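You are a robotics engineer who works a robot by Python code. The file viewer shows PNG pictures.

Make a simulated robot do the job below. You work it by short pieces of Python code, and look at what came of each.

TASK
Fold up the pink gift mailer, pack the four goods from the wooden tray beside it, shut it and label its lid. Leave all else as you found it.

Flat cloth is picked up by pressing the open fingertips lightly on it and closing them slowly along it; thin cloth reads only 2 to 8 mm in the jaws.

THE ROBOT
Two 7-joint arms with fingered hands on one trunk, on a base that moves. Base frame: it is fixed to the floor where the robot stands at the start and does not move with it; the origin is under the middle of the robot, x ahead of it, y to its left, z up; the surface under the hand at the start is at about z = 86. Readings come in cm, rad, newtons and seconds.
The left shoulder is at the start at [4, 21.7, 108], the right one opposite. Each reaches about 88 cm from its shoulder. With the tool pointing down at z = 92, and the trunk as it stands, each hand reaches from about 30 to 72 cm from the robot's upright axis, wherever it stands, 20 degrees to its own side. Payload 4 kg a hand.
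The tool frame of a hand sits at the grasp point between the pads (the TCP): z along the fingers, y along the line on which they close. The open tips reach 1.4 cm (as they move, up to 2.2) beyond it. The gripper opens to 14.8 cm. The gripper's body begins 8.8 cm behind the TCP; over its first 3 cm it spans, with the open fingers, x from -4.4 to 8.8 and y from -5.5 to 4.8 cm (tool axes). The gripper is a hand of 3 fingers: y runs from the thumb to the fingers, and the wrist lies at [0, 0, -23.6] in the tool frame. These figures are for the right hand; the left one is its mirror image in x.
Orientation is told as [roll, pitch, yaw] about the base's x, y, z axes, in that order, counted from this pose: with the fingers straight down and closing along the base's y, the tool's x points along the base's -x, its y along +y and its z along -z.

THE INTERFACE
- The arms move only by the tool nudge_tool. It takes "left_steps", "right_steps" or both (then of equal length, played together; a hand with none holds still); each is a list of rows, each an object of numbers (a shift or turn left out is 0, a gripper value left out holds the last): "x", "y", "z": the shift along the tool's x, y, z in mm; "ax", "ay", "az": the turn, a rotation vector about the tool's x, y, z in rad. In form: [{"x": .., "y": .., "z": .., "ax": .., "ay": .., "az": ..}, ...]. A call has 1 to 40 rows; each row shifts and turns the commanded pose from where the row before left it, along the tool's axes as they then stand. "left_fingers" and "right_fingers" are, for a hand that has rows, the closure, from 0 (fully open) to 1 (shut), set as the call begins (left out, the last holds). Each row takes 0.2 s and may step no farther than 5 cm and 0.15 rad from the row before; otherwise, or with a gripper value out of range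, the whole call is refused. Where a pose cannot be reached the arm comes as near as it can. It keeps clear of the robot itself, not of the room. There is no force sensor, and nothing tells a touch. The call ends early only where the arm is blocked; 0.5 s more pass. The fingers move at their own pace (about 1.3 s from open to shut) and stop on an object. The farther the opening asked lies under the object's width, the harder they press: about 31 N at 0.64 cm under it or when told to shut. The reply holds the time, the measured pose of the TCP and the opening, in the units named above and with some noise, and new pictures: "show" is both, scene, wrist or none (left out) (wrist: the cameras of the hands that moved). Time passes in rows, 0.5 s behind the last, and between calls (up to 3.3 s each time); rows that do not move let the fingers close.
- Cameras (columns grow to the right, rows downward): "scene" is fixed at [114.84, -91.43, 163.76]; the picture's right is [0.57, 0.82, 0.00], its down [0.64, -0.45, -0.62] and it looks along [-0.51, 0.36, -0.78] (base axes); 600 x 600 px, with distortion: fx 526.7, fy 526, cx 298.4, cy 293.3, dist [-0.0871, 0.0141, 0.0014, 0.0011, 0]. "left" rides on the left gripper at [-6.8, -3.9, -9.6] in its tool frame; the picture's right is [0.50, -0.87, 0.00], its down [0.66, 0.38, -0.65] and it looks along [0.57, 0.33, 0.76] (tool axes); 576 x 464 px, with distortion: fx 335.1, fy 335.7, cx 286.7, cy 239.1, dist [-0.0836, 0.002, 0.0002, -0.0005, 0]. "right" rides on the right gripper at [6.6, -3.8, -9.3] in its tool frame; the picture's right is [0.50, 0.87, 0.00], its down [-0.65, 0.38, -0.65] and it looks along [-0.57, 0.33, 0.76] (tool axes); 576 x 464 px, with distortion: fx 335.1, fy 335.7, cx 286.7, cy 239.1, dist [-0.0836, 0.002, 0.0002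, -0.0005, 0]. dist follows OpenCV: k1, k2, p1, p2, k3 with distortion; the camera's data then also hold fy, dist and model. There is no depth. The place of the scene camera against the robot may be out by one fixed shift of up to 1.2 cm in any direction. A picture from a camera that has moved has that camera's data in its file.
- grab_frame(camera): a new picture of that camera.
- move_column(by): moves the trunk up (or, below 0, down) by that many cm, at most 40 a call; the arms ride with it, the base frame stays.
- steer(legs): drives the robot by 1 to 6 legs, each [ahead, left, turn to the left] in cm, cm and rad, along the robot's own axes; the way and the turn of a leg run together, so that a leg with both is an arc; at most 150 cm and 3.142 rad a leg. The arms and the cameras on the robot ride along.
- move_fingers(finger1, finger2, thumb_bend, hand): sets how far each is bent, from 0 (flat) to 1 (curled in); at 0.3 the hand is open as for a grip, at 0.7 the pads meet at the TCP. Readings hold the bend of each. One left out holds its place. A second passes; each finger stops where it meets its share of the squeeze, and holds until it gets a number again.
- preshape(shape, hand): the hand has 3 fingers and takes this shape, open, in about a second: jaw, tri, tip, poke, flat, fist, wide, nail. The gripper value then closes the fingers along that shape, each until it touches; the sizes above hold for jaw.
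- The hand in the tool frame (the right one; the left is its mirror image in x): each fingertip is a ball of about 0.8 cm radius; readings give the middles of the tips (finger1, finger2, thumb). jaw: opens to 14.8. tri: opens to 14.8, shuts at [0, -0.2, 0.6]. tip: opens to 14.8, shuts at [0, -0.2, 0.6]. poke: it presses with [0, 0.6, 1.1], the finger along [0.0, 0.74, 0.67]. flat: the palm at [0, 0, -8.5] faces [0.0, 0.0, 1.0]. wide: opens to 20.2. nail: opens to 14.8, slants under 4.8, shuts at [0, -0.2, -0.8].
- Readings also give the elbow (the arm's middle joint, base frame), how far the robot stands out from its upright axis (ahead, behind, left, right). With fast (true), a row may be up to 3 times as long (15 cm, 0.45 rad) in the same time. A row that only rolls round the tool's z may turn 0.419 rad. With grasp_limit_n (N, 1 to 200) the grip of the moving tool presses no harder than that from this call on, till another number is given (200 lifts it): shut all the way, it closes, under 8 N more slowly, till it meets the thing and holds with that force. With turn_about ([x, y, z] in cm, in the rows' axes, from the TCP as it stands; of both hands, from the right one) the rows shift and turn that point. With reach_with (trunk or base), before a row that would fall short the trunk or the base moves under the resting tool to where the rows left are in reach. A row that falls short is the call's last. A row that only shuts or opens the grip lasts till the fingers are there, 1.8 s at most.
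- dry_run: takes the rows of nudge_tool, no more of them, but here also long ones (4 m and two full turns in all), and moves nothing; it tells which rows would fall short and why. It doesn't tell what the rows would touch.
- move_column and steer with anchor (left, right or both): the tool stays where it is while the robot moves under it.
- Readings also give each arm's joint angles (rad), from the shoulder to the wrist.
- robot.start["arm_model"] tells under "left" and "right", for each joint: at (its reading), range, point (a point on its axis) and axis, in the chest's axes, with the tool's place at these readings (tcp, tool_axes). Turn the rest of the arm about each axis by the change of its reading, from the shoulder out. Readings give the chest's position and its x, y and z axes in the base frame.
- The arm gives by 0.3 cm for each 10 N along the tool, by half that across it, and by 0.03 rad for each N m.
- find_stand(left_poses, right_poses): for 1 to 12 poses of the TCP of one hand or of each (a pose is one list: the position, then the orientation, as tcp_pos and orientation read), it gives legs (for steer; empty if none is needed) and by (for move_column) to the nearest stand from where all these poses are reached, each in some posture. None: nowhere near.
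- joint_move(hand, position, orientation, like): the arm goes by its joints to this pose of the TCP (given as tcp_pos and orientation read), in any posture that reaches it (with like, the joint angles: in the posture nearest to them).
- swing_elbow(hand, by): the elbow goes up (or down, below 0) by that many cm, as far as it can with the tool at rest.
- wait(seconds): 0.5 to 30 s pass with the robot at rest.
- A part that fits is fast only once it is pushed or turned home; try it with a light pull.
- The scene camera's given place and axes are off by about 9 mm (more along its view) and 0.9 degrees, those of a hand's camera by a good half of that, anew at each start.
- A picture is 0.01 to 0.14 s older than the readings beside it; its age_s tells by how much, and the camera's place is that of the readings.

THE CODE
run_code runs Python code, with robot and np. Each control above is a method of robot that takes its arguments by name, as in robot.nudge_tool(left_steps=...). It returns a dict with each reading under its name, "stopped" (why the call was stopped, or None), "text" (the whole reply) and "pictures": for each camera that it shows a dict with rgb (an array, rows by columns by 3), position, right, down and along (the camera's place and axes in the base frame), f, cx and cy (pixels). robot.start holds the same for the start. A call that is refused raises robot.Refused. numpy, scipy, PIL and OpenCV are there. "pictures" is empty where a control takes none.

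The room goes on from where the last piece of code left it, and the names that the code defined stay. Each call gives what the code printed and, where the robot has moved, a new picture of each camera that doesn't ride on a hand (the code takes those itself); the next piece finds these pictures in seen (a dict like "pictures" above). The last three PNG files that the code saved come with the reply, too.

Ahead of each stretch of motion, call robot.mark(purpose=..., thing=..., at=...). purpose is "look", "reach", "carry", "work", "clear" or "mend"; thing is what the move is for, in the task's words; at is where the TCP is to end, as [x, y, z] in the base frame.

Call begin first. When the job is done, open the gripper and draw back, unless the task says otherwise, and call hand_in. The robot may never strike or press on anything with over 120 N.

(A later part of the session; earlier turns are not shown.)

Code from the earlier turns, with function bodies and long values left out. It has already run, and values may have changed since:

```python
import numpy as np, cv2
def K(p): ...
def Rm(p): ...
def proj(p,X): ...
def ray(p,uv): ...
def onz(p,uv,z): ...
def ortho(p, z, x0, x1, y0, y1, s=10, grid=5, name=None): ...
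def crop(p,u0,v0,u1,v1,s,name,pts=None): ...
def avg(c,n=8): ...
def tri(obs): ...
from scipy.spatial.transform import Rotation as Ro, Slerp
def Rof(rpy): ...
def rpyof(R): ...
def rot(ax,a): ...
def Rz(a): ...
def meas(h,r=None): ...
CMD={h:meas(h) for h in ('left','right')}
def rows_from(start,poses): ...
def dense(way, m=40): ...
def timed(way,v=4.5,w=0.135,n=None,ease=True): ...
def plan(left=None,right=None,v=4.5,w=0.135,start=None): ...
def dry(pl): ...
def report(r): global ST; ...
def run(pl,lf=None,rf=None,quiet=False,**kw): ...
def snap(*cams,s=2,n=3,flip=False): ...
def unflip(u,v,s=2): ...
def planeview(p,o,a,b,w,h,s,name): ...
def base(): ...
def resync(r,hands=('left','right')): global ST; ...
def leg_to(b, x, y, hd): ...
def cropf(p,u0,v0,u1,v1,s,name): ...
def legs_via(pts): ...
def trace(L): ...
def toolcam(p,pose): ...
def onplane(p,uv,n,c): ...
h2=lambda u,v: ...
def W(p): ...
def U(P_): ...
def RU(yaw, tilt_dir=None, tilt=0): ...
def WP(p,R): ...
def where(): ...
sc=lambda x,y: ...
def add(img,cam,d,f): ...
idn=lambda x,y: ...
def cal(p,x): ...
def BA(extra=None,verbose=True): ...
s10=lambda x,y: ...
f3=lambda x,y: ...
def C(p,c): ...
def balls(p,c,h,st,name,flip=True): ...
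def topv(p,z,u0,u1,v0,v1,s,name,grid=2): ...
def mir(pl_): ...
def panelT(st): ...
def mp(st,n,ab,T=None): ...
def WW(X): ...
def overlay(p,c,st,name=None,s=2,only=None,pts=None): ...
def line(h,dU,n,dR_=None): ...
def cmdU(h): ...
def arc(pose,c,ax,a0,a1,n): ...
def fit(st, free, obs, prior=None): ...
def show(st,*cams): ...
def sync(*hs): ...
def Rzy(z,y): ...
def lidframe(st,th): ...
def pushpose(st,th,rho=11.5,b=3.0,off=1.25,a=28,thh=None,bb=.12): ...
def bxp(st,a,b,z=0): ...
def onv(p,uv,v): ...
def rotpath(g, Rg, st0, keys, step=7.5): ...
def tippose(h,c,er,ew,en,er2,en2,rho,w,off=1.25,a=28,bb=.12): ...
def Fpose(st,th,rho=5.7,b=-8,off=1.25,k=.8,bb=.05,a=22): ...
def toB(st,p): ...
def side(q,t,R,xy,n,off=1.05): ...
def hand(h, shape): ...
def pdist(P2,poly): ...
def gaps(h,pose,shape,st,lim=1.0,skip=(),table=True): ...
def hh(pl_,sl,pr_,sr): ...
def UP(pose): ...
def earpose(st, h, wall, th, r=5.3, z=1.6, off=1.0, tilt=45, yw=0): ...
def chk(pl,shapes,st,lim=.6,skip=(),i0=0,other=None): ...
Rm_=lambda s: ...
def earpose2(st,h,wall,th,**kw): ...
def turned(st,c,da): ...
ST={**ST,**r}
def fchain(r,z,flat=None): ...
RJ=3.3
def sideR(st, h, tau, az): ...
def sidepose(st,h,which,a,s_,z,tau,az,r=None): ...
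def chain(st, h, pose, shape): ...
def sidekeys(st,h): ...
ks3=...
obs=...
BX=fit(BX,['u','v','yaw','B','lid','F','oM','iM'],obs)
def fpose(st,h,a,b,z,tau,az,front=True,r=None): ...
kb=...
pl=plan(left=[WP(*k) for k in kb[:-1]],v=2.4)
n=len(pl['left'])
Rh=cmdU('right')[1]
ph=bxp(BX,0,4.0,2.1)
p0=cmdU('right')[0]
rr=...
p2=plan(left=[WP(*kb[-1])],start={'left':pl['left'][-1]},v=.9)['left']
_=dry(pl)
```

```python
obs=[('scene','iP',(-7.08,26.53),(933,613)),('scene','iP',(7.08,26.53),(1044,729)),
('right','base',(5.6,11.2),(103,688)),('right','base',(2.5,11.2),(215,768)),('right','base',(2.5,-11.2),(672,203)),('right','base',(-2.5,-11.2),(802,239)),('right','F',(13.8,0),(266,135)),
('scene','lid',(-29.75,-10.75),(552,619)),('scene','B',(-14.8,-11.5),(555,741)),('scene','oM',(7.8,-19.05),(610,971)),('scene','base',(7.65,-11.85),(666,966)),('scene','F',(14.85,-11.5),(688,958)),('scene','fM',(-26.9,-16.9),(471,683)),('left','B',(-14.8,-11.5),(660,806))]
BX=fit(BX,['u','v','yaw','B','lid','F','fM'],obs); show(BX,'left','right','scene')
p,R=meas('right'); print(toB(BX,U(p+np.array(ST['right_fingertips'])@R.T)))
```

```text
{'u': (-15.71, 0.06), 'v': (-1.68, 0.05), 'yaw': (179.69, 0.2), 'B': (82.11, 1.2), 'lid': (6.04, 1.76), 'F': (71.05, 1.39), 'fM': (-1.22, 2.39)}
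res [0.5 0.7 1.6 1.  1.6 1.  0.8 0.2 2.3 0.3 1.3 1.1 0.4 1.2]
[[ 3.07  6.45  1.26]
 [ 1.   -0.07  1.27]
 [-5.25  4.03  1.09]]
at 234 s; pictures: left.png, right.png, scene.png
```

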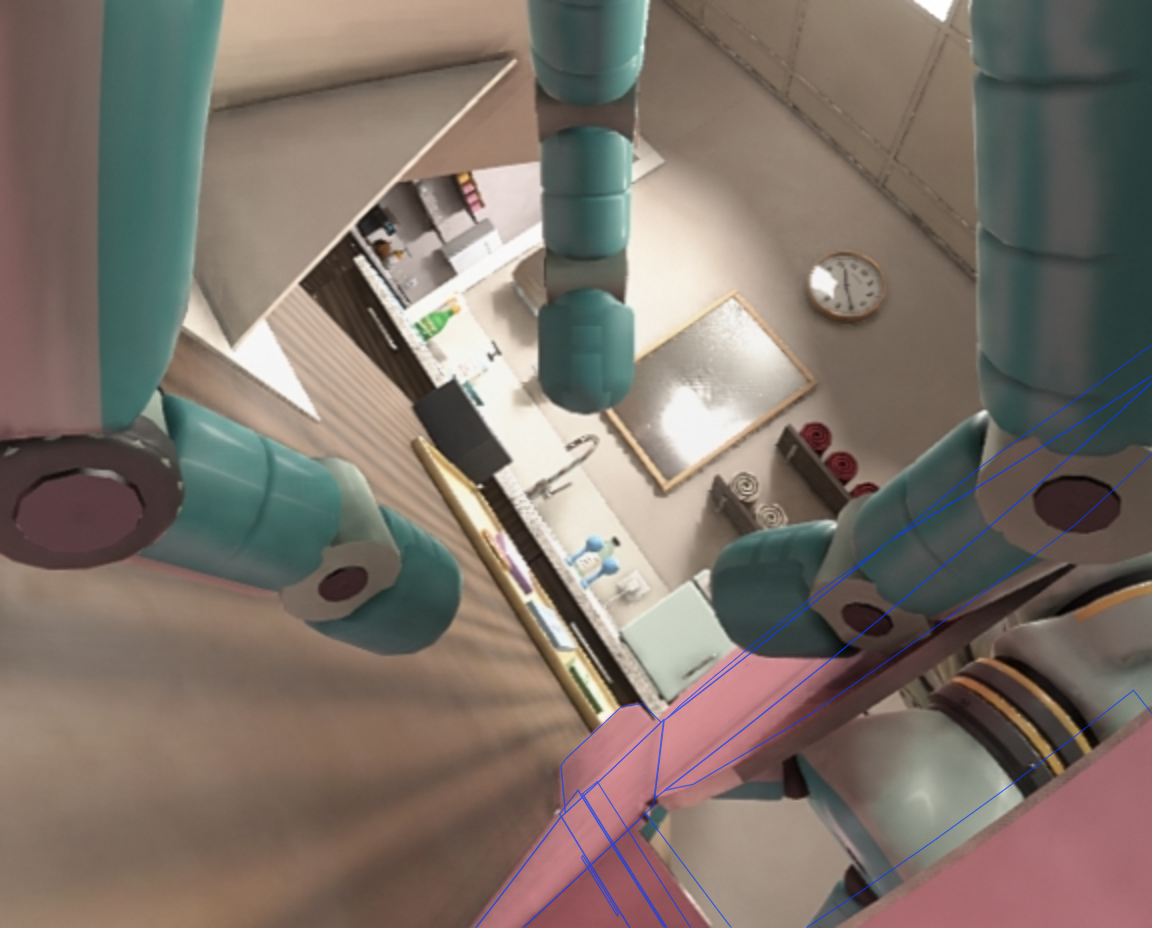

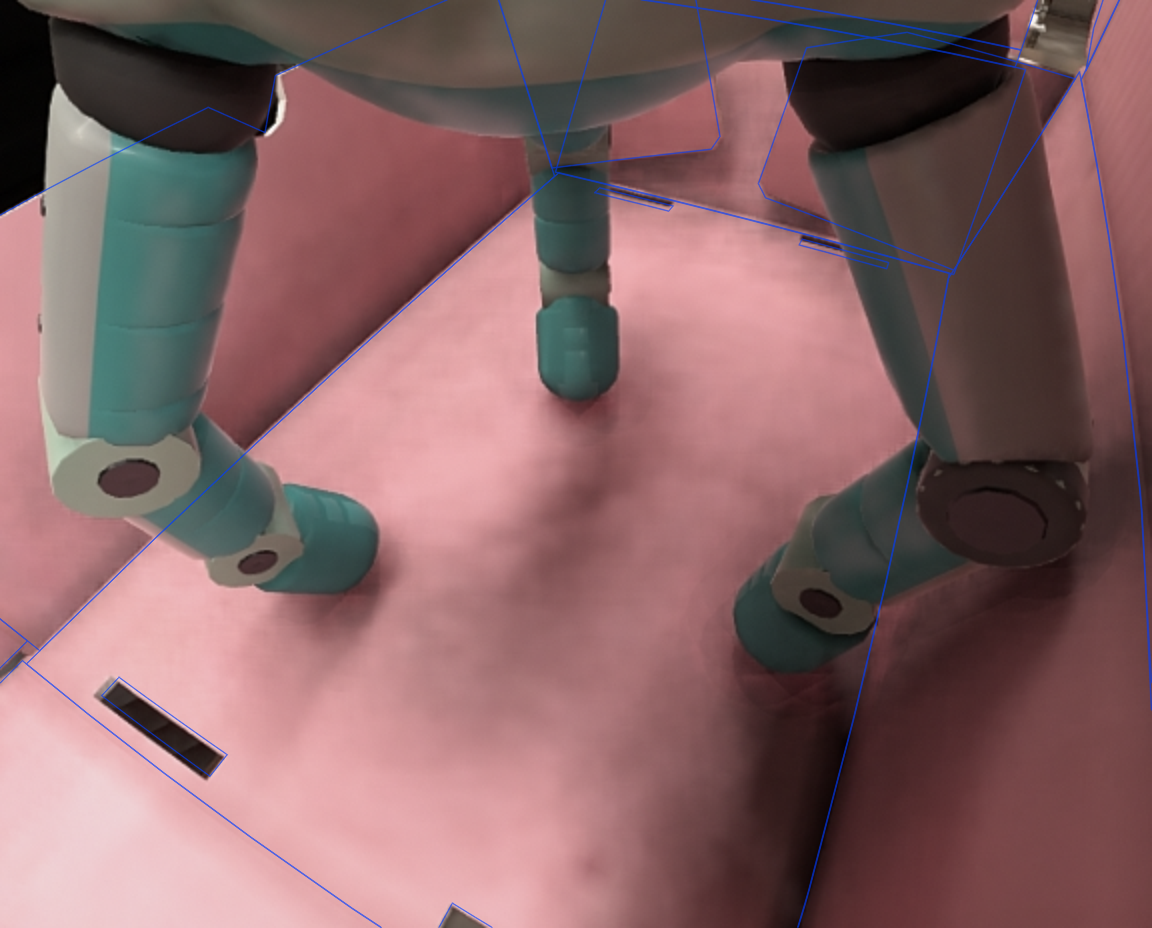

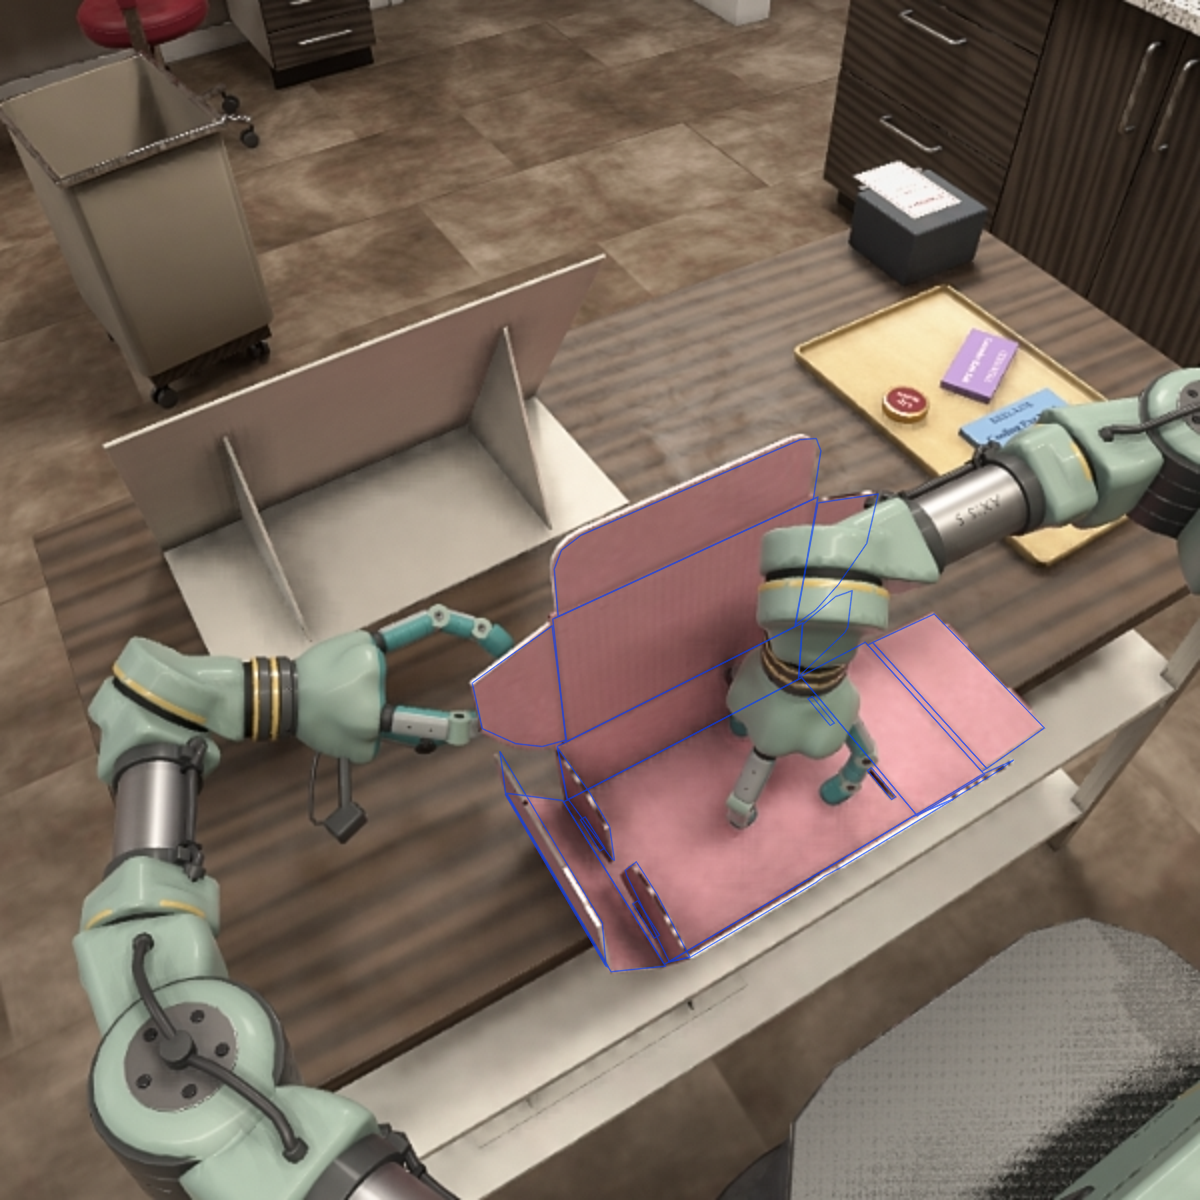

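```python
print(ST['right_shape'],ST['right_bend'])
Rh=RU(BX['yaw']-90); pu=bxp(BX,2.0,3.0,3.6); ph=bxp(BX,.2,3.6,2.1)
print(gaps('right',(pu,Rh),(8.2,)*3,BX,1.2)); print(gaps('right',(ph,Rh),(4.0,)*3,{**BX,'B':88,'lid':4,'F':90},1.2))
print(toB(BX,cmdU('right')[0]),toB(BX,cmdU('left')[0]),gaps('left',cmdU('left'),(RJ,)*3,BX,1))
```

```text
fingers [0.52, 0.52, 0.48]
{('B', 'thdist'): 0.95, ('B', 'thtip'): 0.73}
{('base', 'f1dist'): 0.84, ('base', 'f1tip'): 0.29, ('base', 'f2dist'): 0.84, ('base', 'f2tip'): 0.29, ('base', 'thdist'): 0.84, ('base', 'thtip'): 0.29, ('B', 'thprox'): 1.19, ('B', 'thmid'): 0.34, ('lid', 'thprox'): 1.05, ('lid', 'thmid'): 0.37, ('table', 'f1dist'): 1.01, ('table', 'f1tip'): 0.47, ('table', 'f2dist'): 1.01, ('table', 'f2tip'): 0.47, ('table', 'thdist'): 1.01, ('table', 'thtip'): 0.47}
[[-0.42  3.82  0.95]] [[-13.8  -13.95   9.62]] {('fM', 'f1mid'): 0.14, ('fM', 'f1dist'): 0.52, ('fM', 'f1tip'): 0.83}
at 234 s; pictures: none, as the robot has not moved
```

```python
p0=cmdU('right')[0]
rr=[WP(np.r_[p0[:2],2.0],cmdU('right')[1]),WP(np.r_[p0[:2],3.0]+[-.5,0,0],Rh),WP((np.r_[p0[:2],3.6]+2*pu)/3,Rh),WP(pu,Rh)]
l=line('left',[.7,0,0],1)*4
robot.mark(purpose="mend", thing="floor of the mailer (stiffer hold)", at=W(ph).round(1).tolist())
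r=run({'left':l,'right':rr})
r=robot.preshape(shape='jaw',hand='right'); report(r)
rr=[WP(pu+(ph-pu)*s,Rh) for s in (0.05,.2,.45,.75,1)]+[WP(ph-[0,0,d],Rh) for d in (.5,.95,1.35)]
r=run({'right':rr},rf=.57); print(ST['right_fingertips'])
snap('left','right','scene',flip=True,n=2); show(BX,'left','right','scene')
```

```text
left pos [ 71.86 -72.69  95.89] err [-0.06 -0.13  0.13] rot err [-0.006, -0.002, 0.002] gap 4.94 bend [0.57, 0.56, 0.56] q [1.545, 0.552, -1.728, 0.798, -0.833, 1.908, 0.812]
right pos [ 89.66 -57.33  90.51] err [-0.33 -0.03  0.77] rot err [-0.005, 0.001, -0.012] gap 7.23 bend [0.52, 0.52, 0.48] q [1.775, 0.36, -1.63, 1.943, -1.963, 1.824, 1.021]
t 235.1 stopped: None ["left joints allow a turn about the tool's z of: [3.84, -2.443]", "right joints allow a turn about the tool's z of: [2.618, -4.014]"]
left pos [ 71.86 -72.69  95.89] err [-0.06 -0.13  0.13] rot err [-0.006, -0.002, 0.002] gap 4.94 bend [0.57, 0.56, 0.56] q [1.545, 0.552, -1.728, 0.799, -0.833, 1.906, 0.812]
right pos [ 89.67 -57.37  90.48] err [-0.32 -0.07  0.74] rot err [-0.005, -0.001, -0.012] gap 14.05 bend [0.3, 0.31, 0.32] q [1.775, 0.36, -1.63, 1.943, -1.963, 1.822, 1.021]
t 236.0 stopped: None []
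left pos [ 71.86 -72.69  95.89] err [-0.06 -0.13  0.13] rot err [-0.006, -0.002, 0.002] gap 4.94 bend [0.57, 0.56, 0.56] q [1.545, 0.552, -1.728, 0.799, -0.833, 1.906, 0.812]
right pos [ 88.02 -56.57  87.83] err [-0.24 -0.04  0.94] rot err [-0.005, -0.001, -0.012] gap 6.41 bend [0.54, 0.53, 0.52] q [1.728, 0.368, -1.67, 1.899, -2.002, 1.78, 0.984]
t 238.0 stopped: None ["right joints allow a turn about the tool's z of: [2.618, -4.014]"]
[[3.29, 1.9, 0.61], [-3.45, 2.0, 0.57], [0.04, -4.07, 0.6]]
at 238 s; pictures: scene, left.png, right.png, scene.png
```

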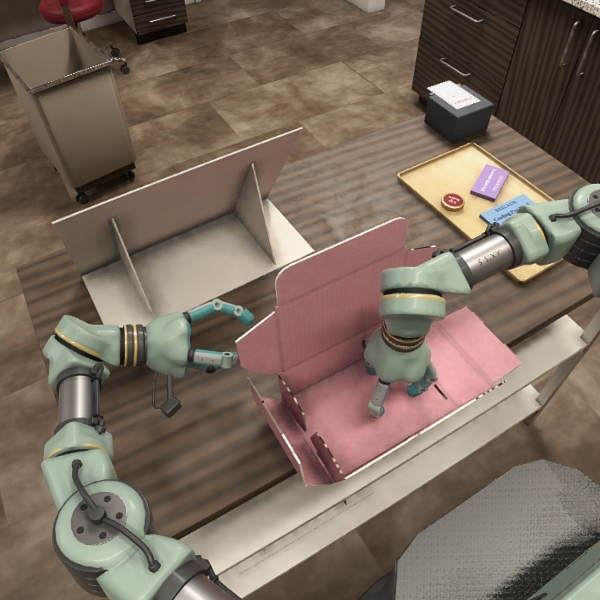

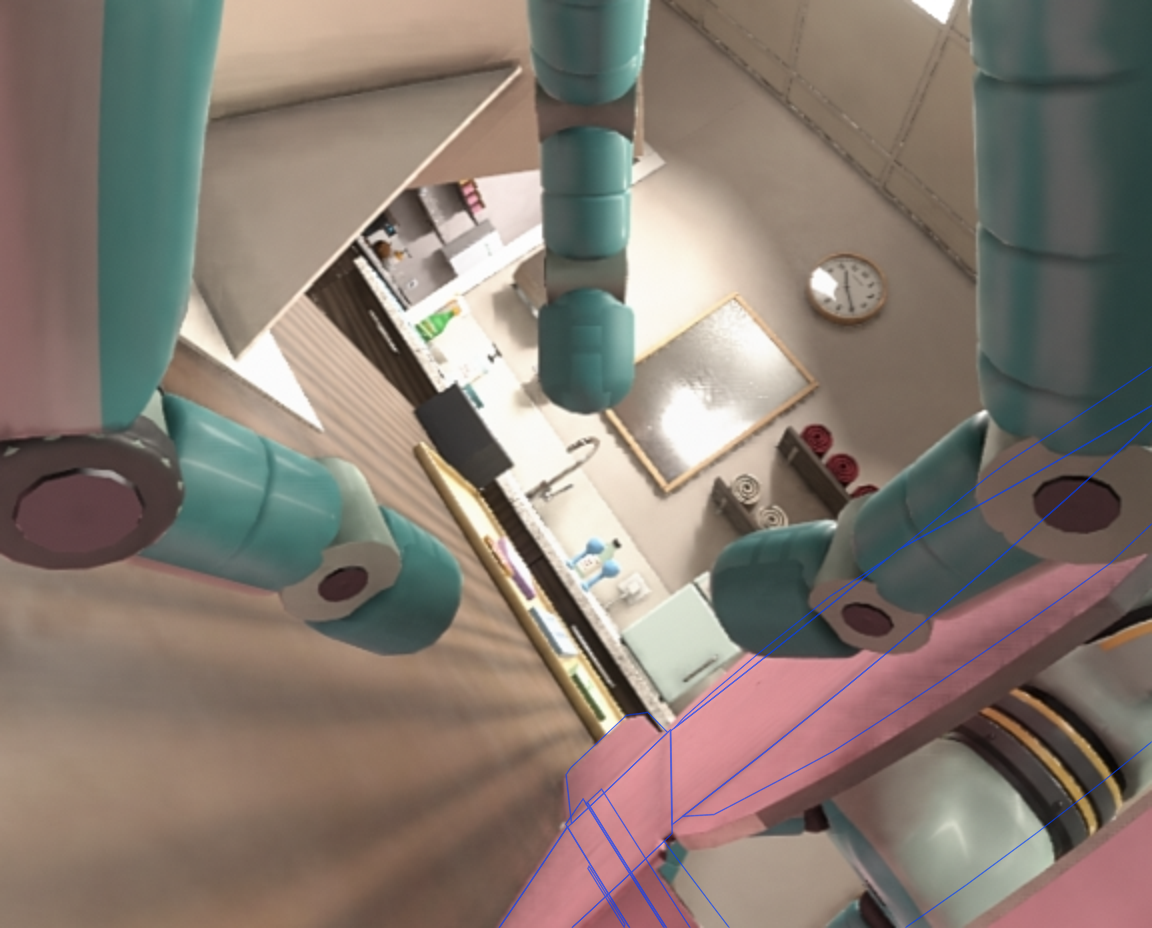

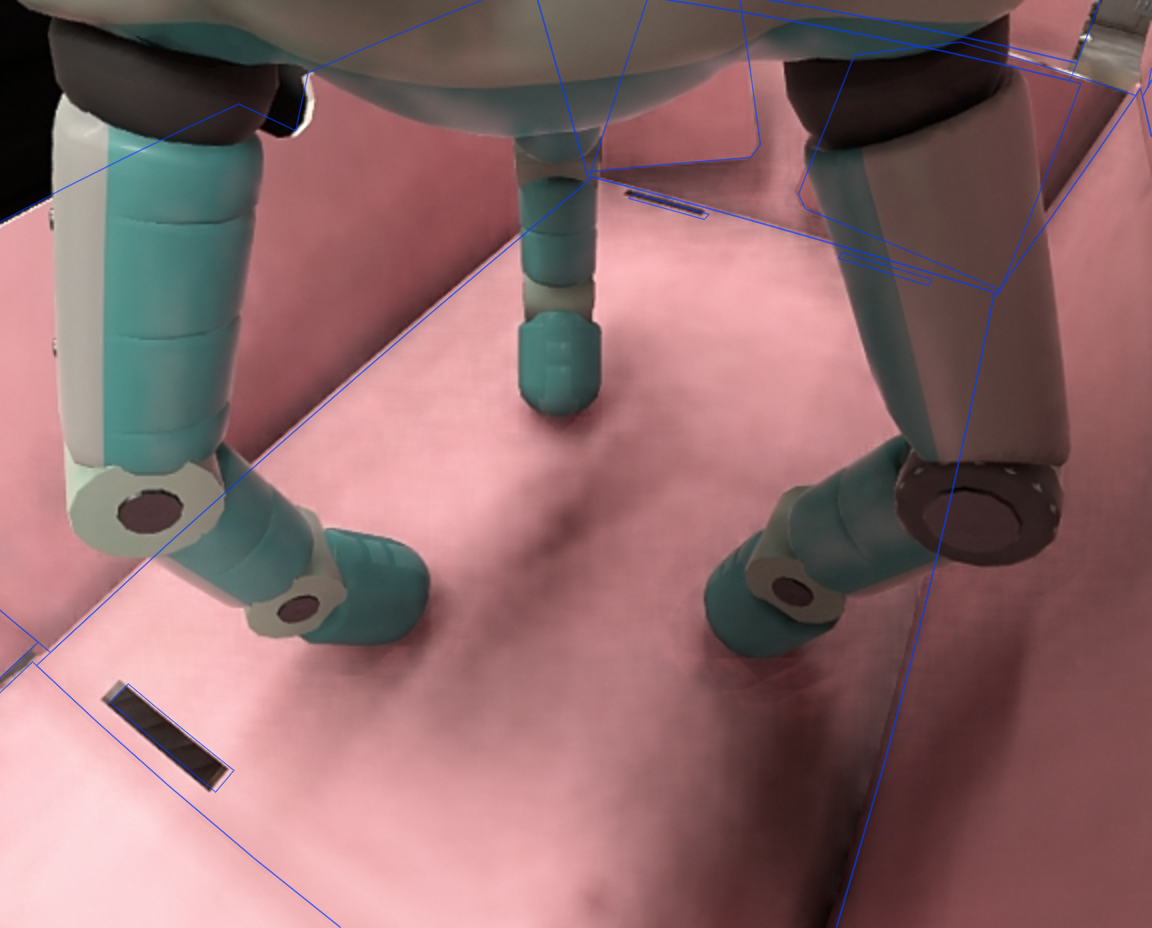

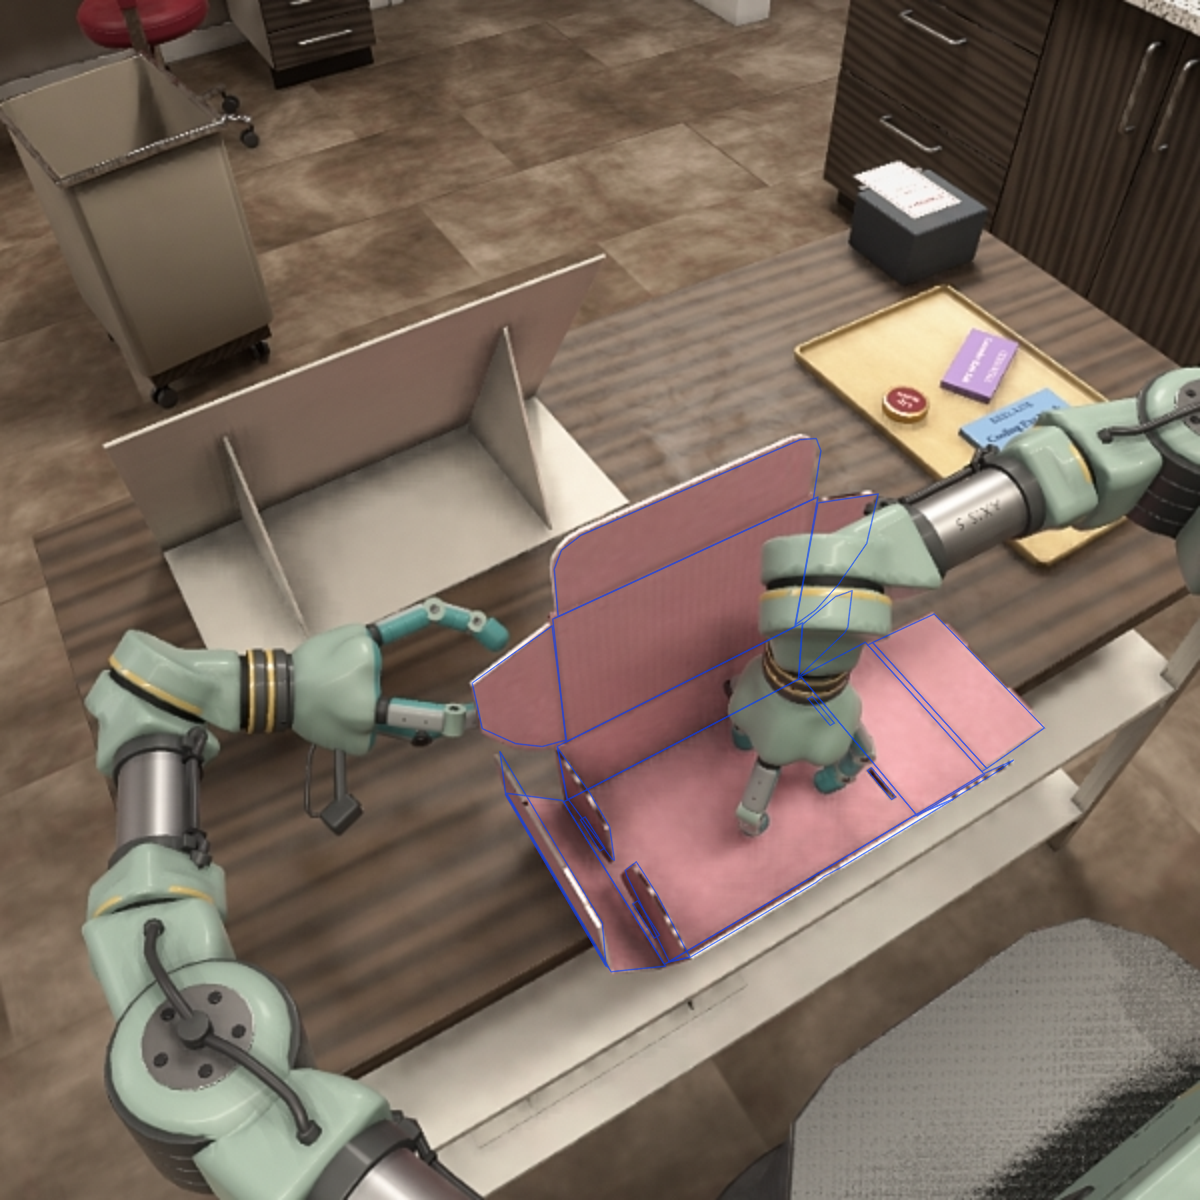

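```python
p,R=CMD['right']; CMD['right']=(p+np.array([-.27,-.05,.75]),Ro.from_rotvec([-.005,0,-.008]).as_matrix()@R)
k1=fpose(BX,'left',-10.9,-13.0,10.0,72,106); k2=fpose(BX,'left',-9.0,-12.6,9.8,72,112)
print(gaps('left',k1,(RJ,)*3,BX,1))
for Bv in (86,88,90): print(Bv,gaps('left',k2,(RJ,)*3,{**BX,'B':Bv},1))
d=line('right',[0,0,-.75],2)
l=[CMD['left']]+plan(left=[WP(*k1),WP(*k2)],v=.8)['left']
pl={'left':l,'right':d+[d[-1]]*(len(l)-2)}; _=dry(pl)
```

```text
{('fM', 'f1mid'): 0.29, ('fM', 'f1dist'): 0.72}
86 {('lid', 'f1tip'): 0.97, ('iM', 'f1mid'): 0.38, ('fM', 'f1mid'): -0.41, ('fM', 'f1dist'): -0.26, ('fM', 'f1tip'): -0.2}
88 {('iM', 'f1mid'): 0.38, ('fM', 'f1mid'): -0.04, ('fM', 'f1dist'): 0.11, ('fM', 'f1tip'): 0.13}
90 {('iM', 'f1mid'): 0.38, ('fM', 'f1mid'): 0.35, ('fM', 'f1dist'): 0.48, ('fM', 'f1tip'): 0.46}
every row is in reach
left fingertips at the last pose, as now bent (base frame): [[77.5, -71.8, 96.0], [72.4, -69.2, 96.1], [74.3, -71.9, 91.3]]
right fingertips at the last pose, as now bent (base frame): [[90.2, -53.5, 86.4], [89.6, -60.2, 86.4], [83.9, -56.1, 86.4]]
at 238 s; pictures: scene
```

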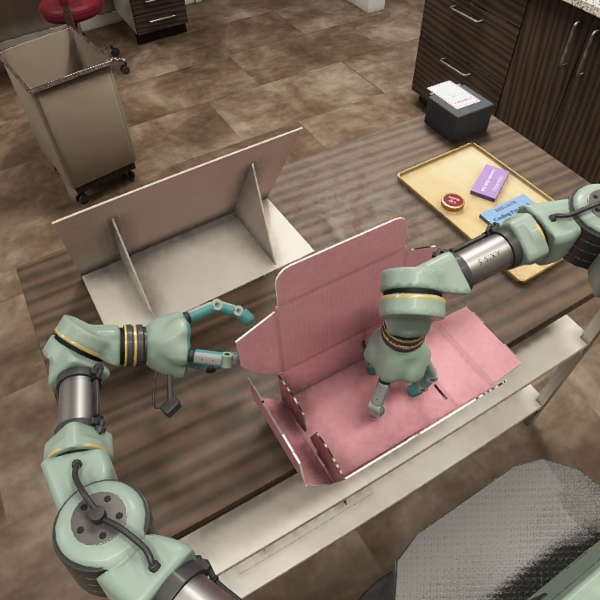

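```python
robot.mark(purpose="mend", thing="back wall of the mailer (stand it upright)", at=pl['left'][-1][0].round(1).tolist())
r=run(pl); print(ST['right_fingertips']); BX.update(B=87)
snap('left','right','scene',flip=True,n=2); show(BX,'left','right','scene')
```

```text
left pos [ 74.52 -71.5   94.63] err [ 0.03 -0.11  0.07] rot err [-0.002, -0.001, 0.008] gap 4.94 bend [0.57, 0.56, 0.56] q [1.527, 0.538, -1.737, 0.846, -0.864, 1.95, 0.75]
right pos [ 88.06 -56.7   87.79] err [ 0.07 -0.12  0.9 ] rot err [0.004, -0.003, -0.001] gap 6.27 bend [0.53, 0.53, 0.53] q [1.728, 0.361, -1.674, 1.888, -2.002, 1.784, 0.979]
t 239.8 stopped: None ["left joints allow a turn about the tool's z of: [3.84, -2.618]", "right joints allow a turn about the tool's z of: [2.618, -4.014]"]
[[3.39, 1.85, 0.59], [-3.45, 2.0, 0.57], [0.02, -3.92, 0.62]]
at 240 s; pictures: scene, left.png, right.png, scene.png
```

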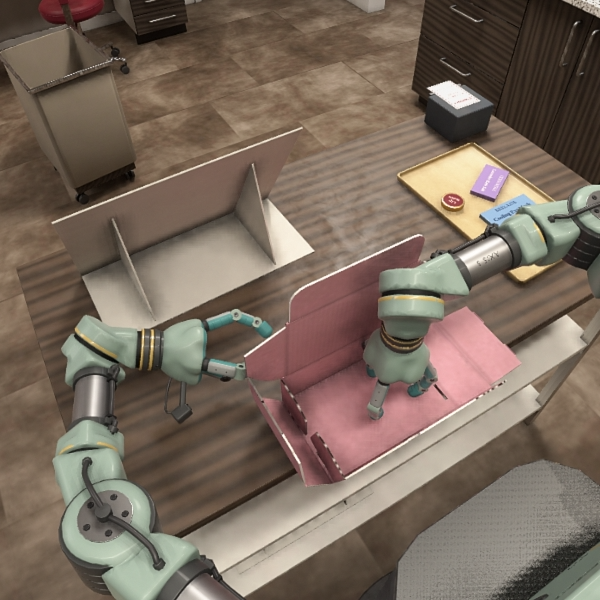

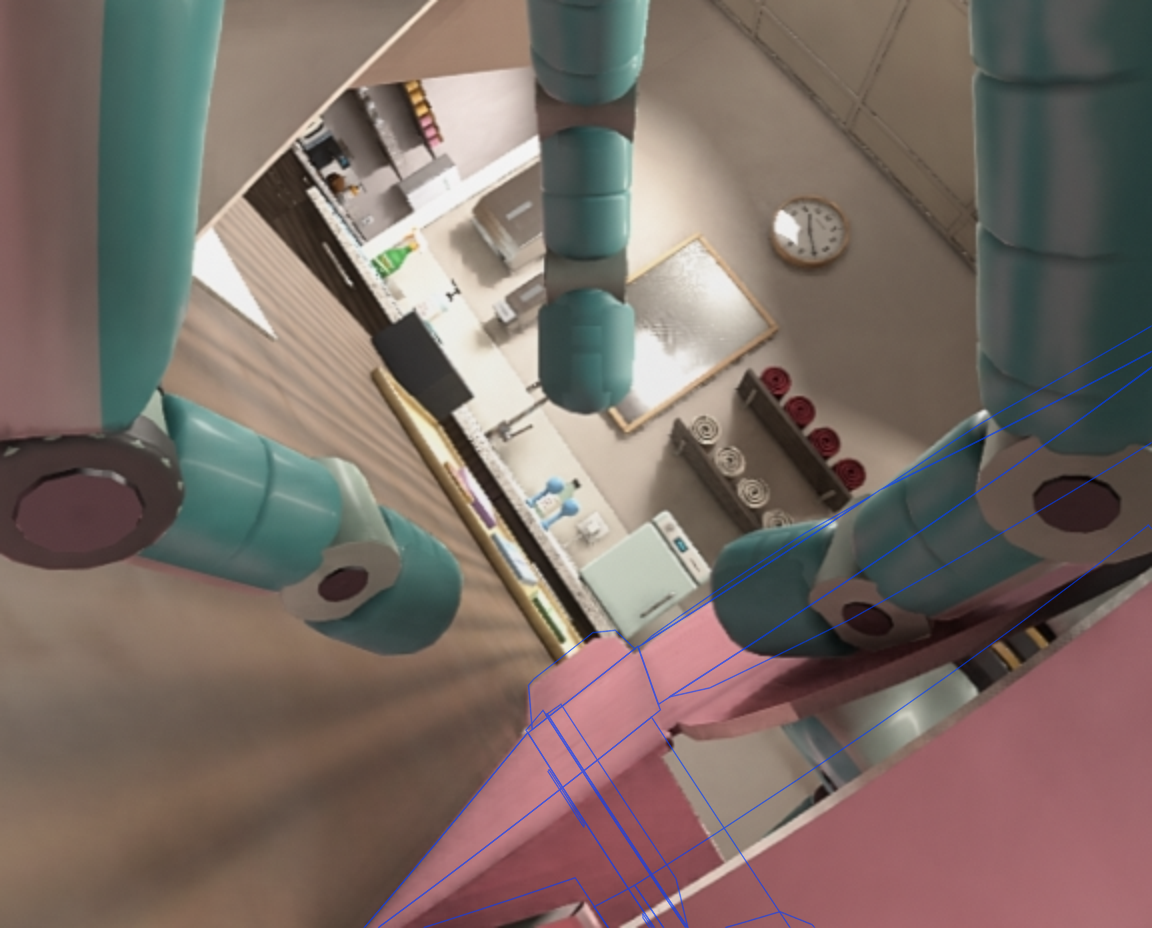

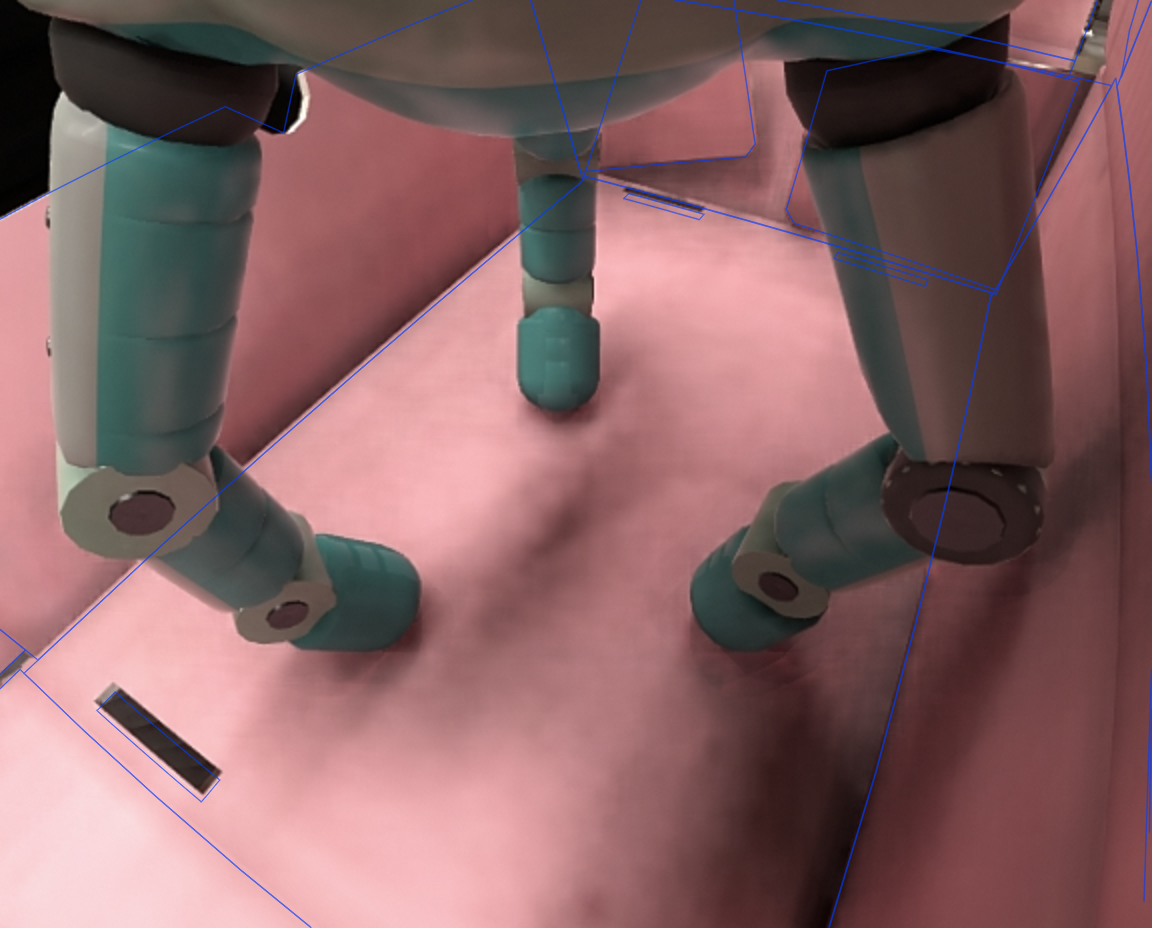

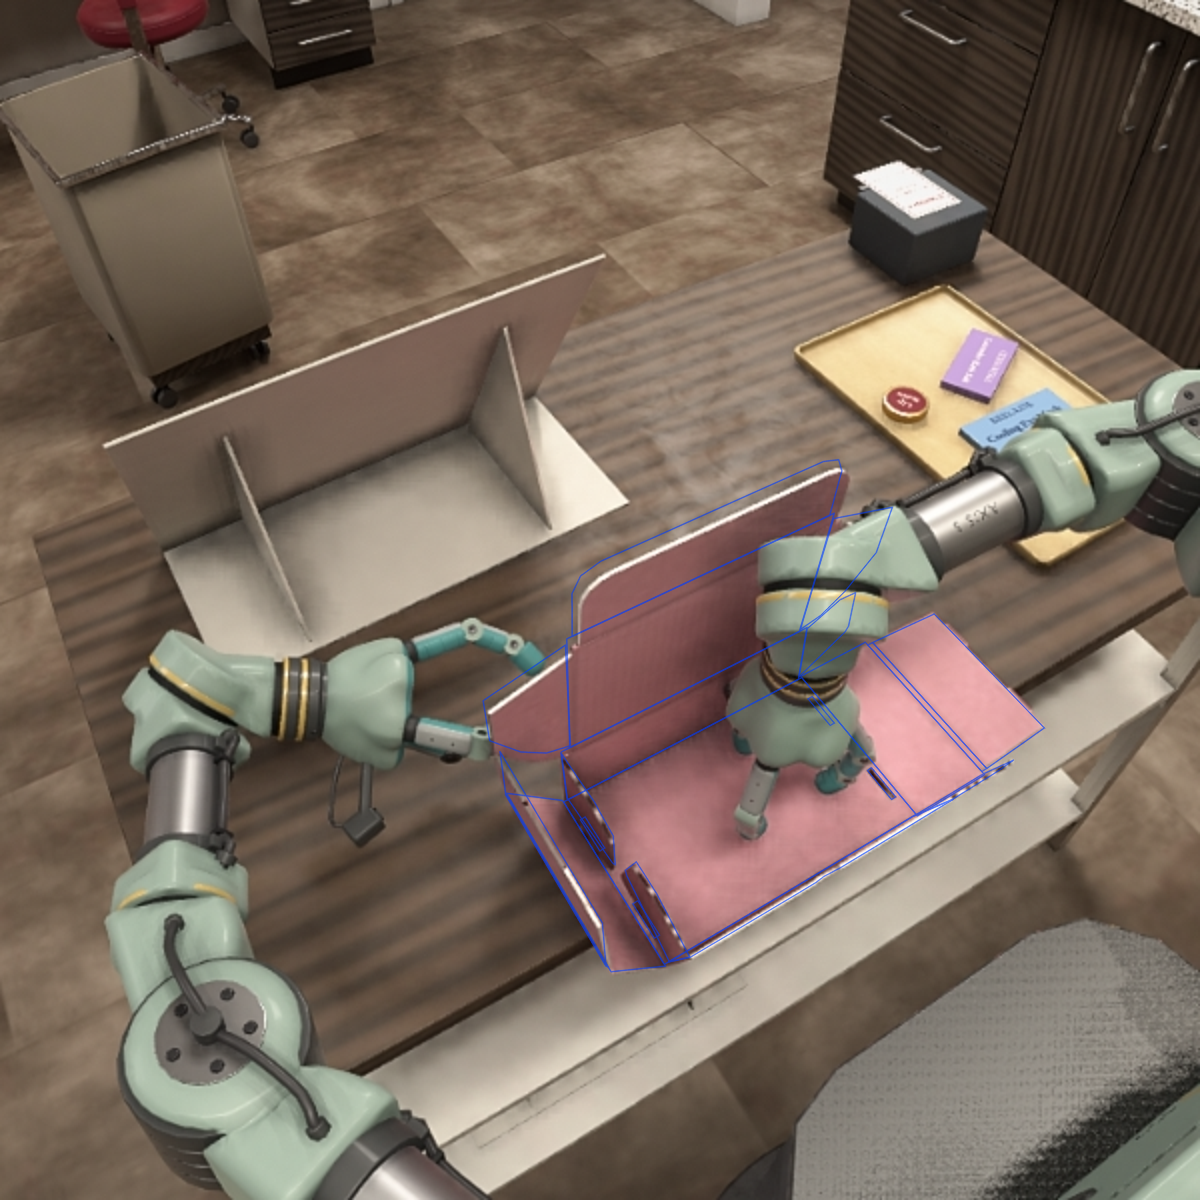

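```python
BX.update(B=88,lid=4.5)
f2=lambda a,b,z,tau,az:fpose(BX,'left',a,b,z,tau,az,front=False)
kq=[fpose(BX,'left',-10.6,-15.5,10,72,108),fpose(BX,'left',-8,-20.5,10.2,72,100),f2(1,-20.8,9.3,74,82),f2(10,-19.5,7.2,78,60),f2(12.8,-13.5,6.2,82,52),f2(11.8,-9.6,6.0,82,50)]
kp=f2(8.6,-9.6,6.1,82,50)
pl=plan(left=[WP(*k) for k in kq],v=3.6); chk(pl,{'left':(RJ,)*3},BX,.6)
print(gaps('left',kp,(RJ,)*3,{**BX,'F':90},1))
pl['left']+=plan(left=[WP(*kp)],start={'left':pl['left'][-1]},v=1.0)['left']; print(len(pl['left'])); _=dry(pl)
```

```text
{('F', 'f2mid'): 0.84, ('F', 'f2dist'): 0.05, ('F', 'f2tip'): -0.16, ('eFM', 'f2mid'): 0.84, ('eFM', 'f2dist'): 0.41}
19
left hand would fall short: row 11, 12, 13, 14 (row 11: joint 4 at its end (1 is at the shoulder); short by 3.4 cm and 0.105 rad; the last pose is in reach with the trunk moved by 10.0 cm; with reach_with the robot looks for a place from which the rows are in reach)
left fingertips at the last pose, as now bent (base frame): [[100.0, -67.4, 92.2], [95.3, -70.6, 92.4], [98.1, -69.5, 87.4]]
at 240 s; pictures: scene
```

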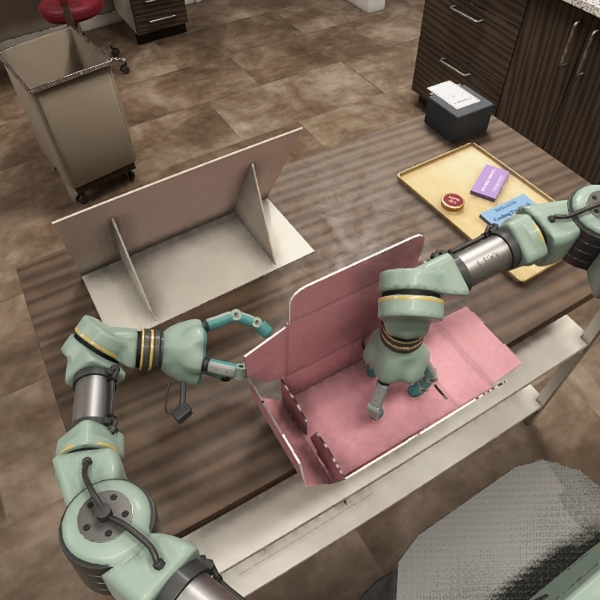

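```python
kq=[fpose(BX,'left',-10.6,-15.5,10,72,108),fpose(BX,'left',-8,-20.5,10.2,72,100),f2(1,-21,9.6,78,86),f2(10,-20.3,7.6,90,70),f2(12.6,-14,6.2,98,65),f2(11.8,-10.1,6.0,100,63)]
kp=f2(8.6,-10.1,6.1,100,60)
pl=plan(left=[WP(*k) for k in kq],v=3.6); chk(pl,{'left':(RJ,)*3},BX,.6)
print(gaps('left',kp,(RJ,)*3,{**BX,'F':90},1))
pl['left']+=plan(left=[WP(*kp)],start={'left':pl['left'][-1]},v=1.0)['left']; print(len(pl['left'])); _=dry(pl)
```

```text
{('F', 'f2dist'): -0.01, ('F', 'f2tip'): -0.16, ('eFM', 'f2dist'): 0.12, ('eFM', 'f2tip'): 0.59, ('oM', 'f2mid'): 0.37, ('sM', 'f2mid'): 0.49, ('iM', 'f2mid'): 0.45}
19
every row is in reach
left fingertips at the last pose, as now bent (base frame): [[100.4, -68.7, 92.2], [95.2, -71.1, 92.3], [97.5, -69.1, 87.4]]
at 240 s; pictures: scene
```

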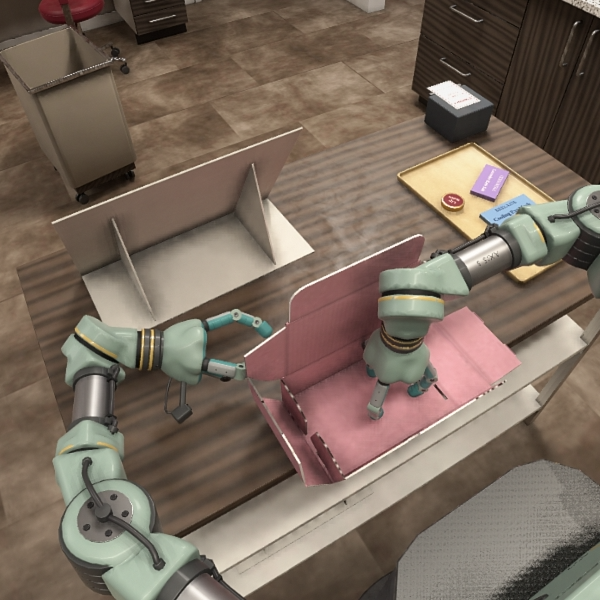

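```python
robot.mark(purpose="mend", thing="front wall of the mailer (stand it upright)", at=pl['left'][-1][0].round(1).tolist())
r=run(pl); BX.update(F=90)
snap('left','right','scene',flip=True,n=2); show(BX,'left','right','scene')
```

```text
left pos [ 98.05 -70.26  90.57] err [ 0.04 -0.18  0.06] rot err [0.001, 0.002, -0.0] gap 4.96 bend [0.57, 0.57, 0.56] q [0.81, 1.169, -1.756, 2.454, 1.222, 0.689, -0.89]
right pos [ 87.91 -56.91  87.79] err [-0.08 -0.33  0.9 ] rot err [-0.001, -0.002, 0.002] gap 6.51 bend [0.53, 0.52, 0.53] q [1.724, 0.363, -1.672, 1.883, -2.0, 1.778, 0.972]
t 245.1 stopped: None ["left joints allow a turn about the tool's z of: [4.887, -4.014]"]
at 245 s; pictures: scene, left.png, right.png, scene.png
```

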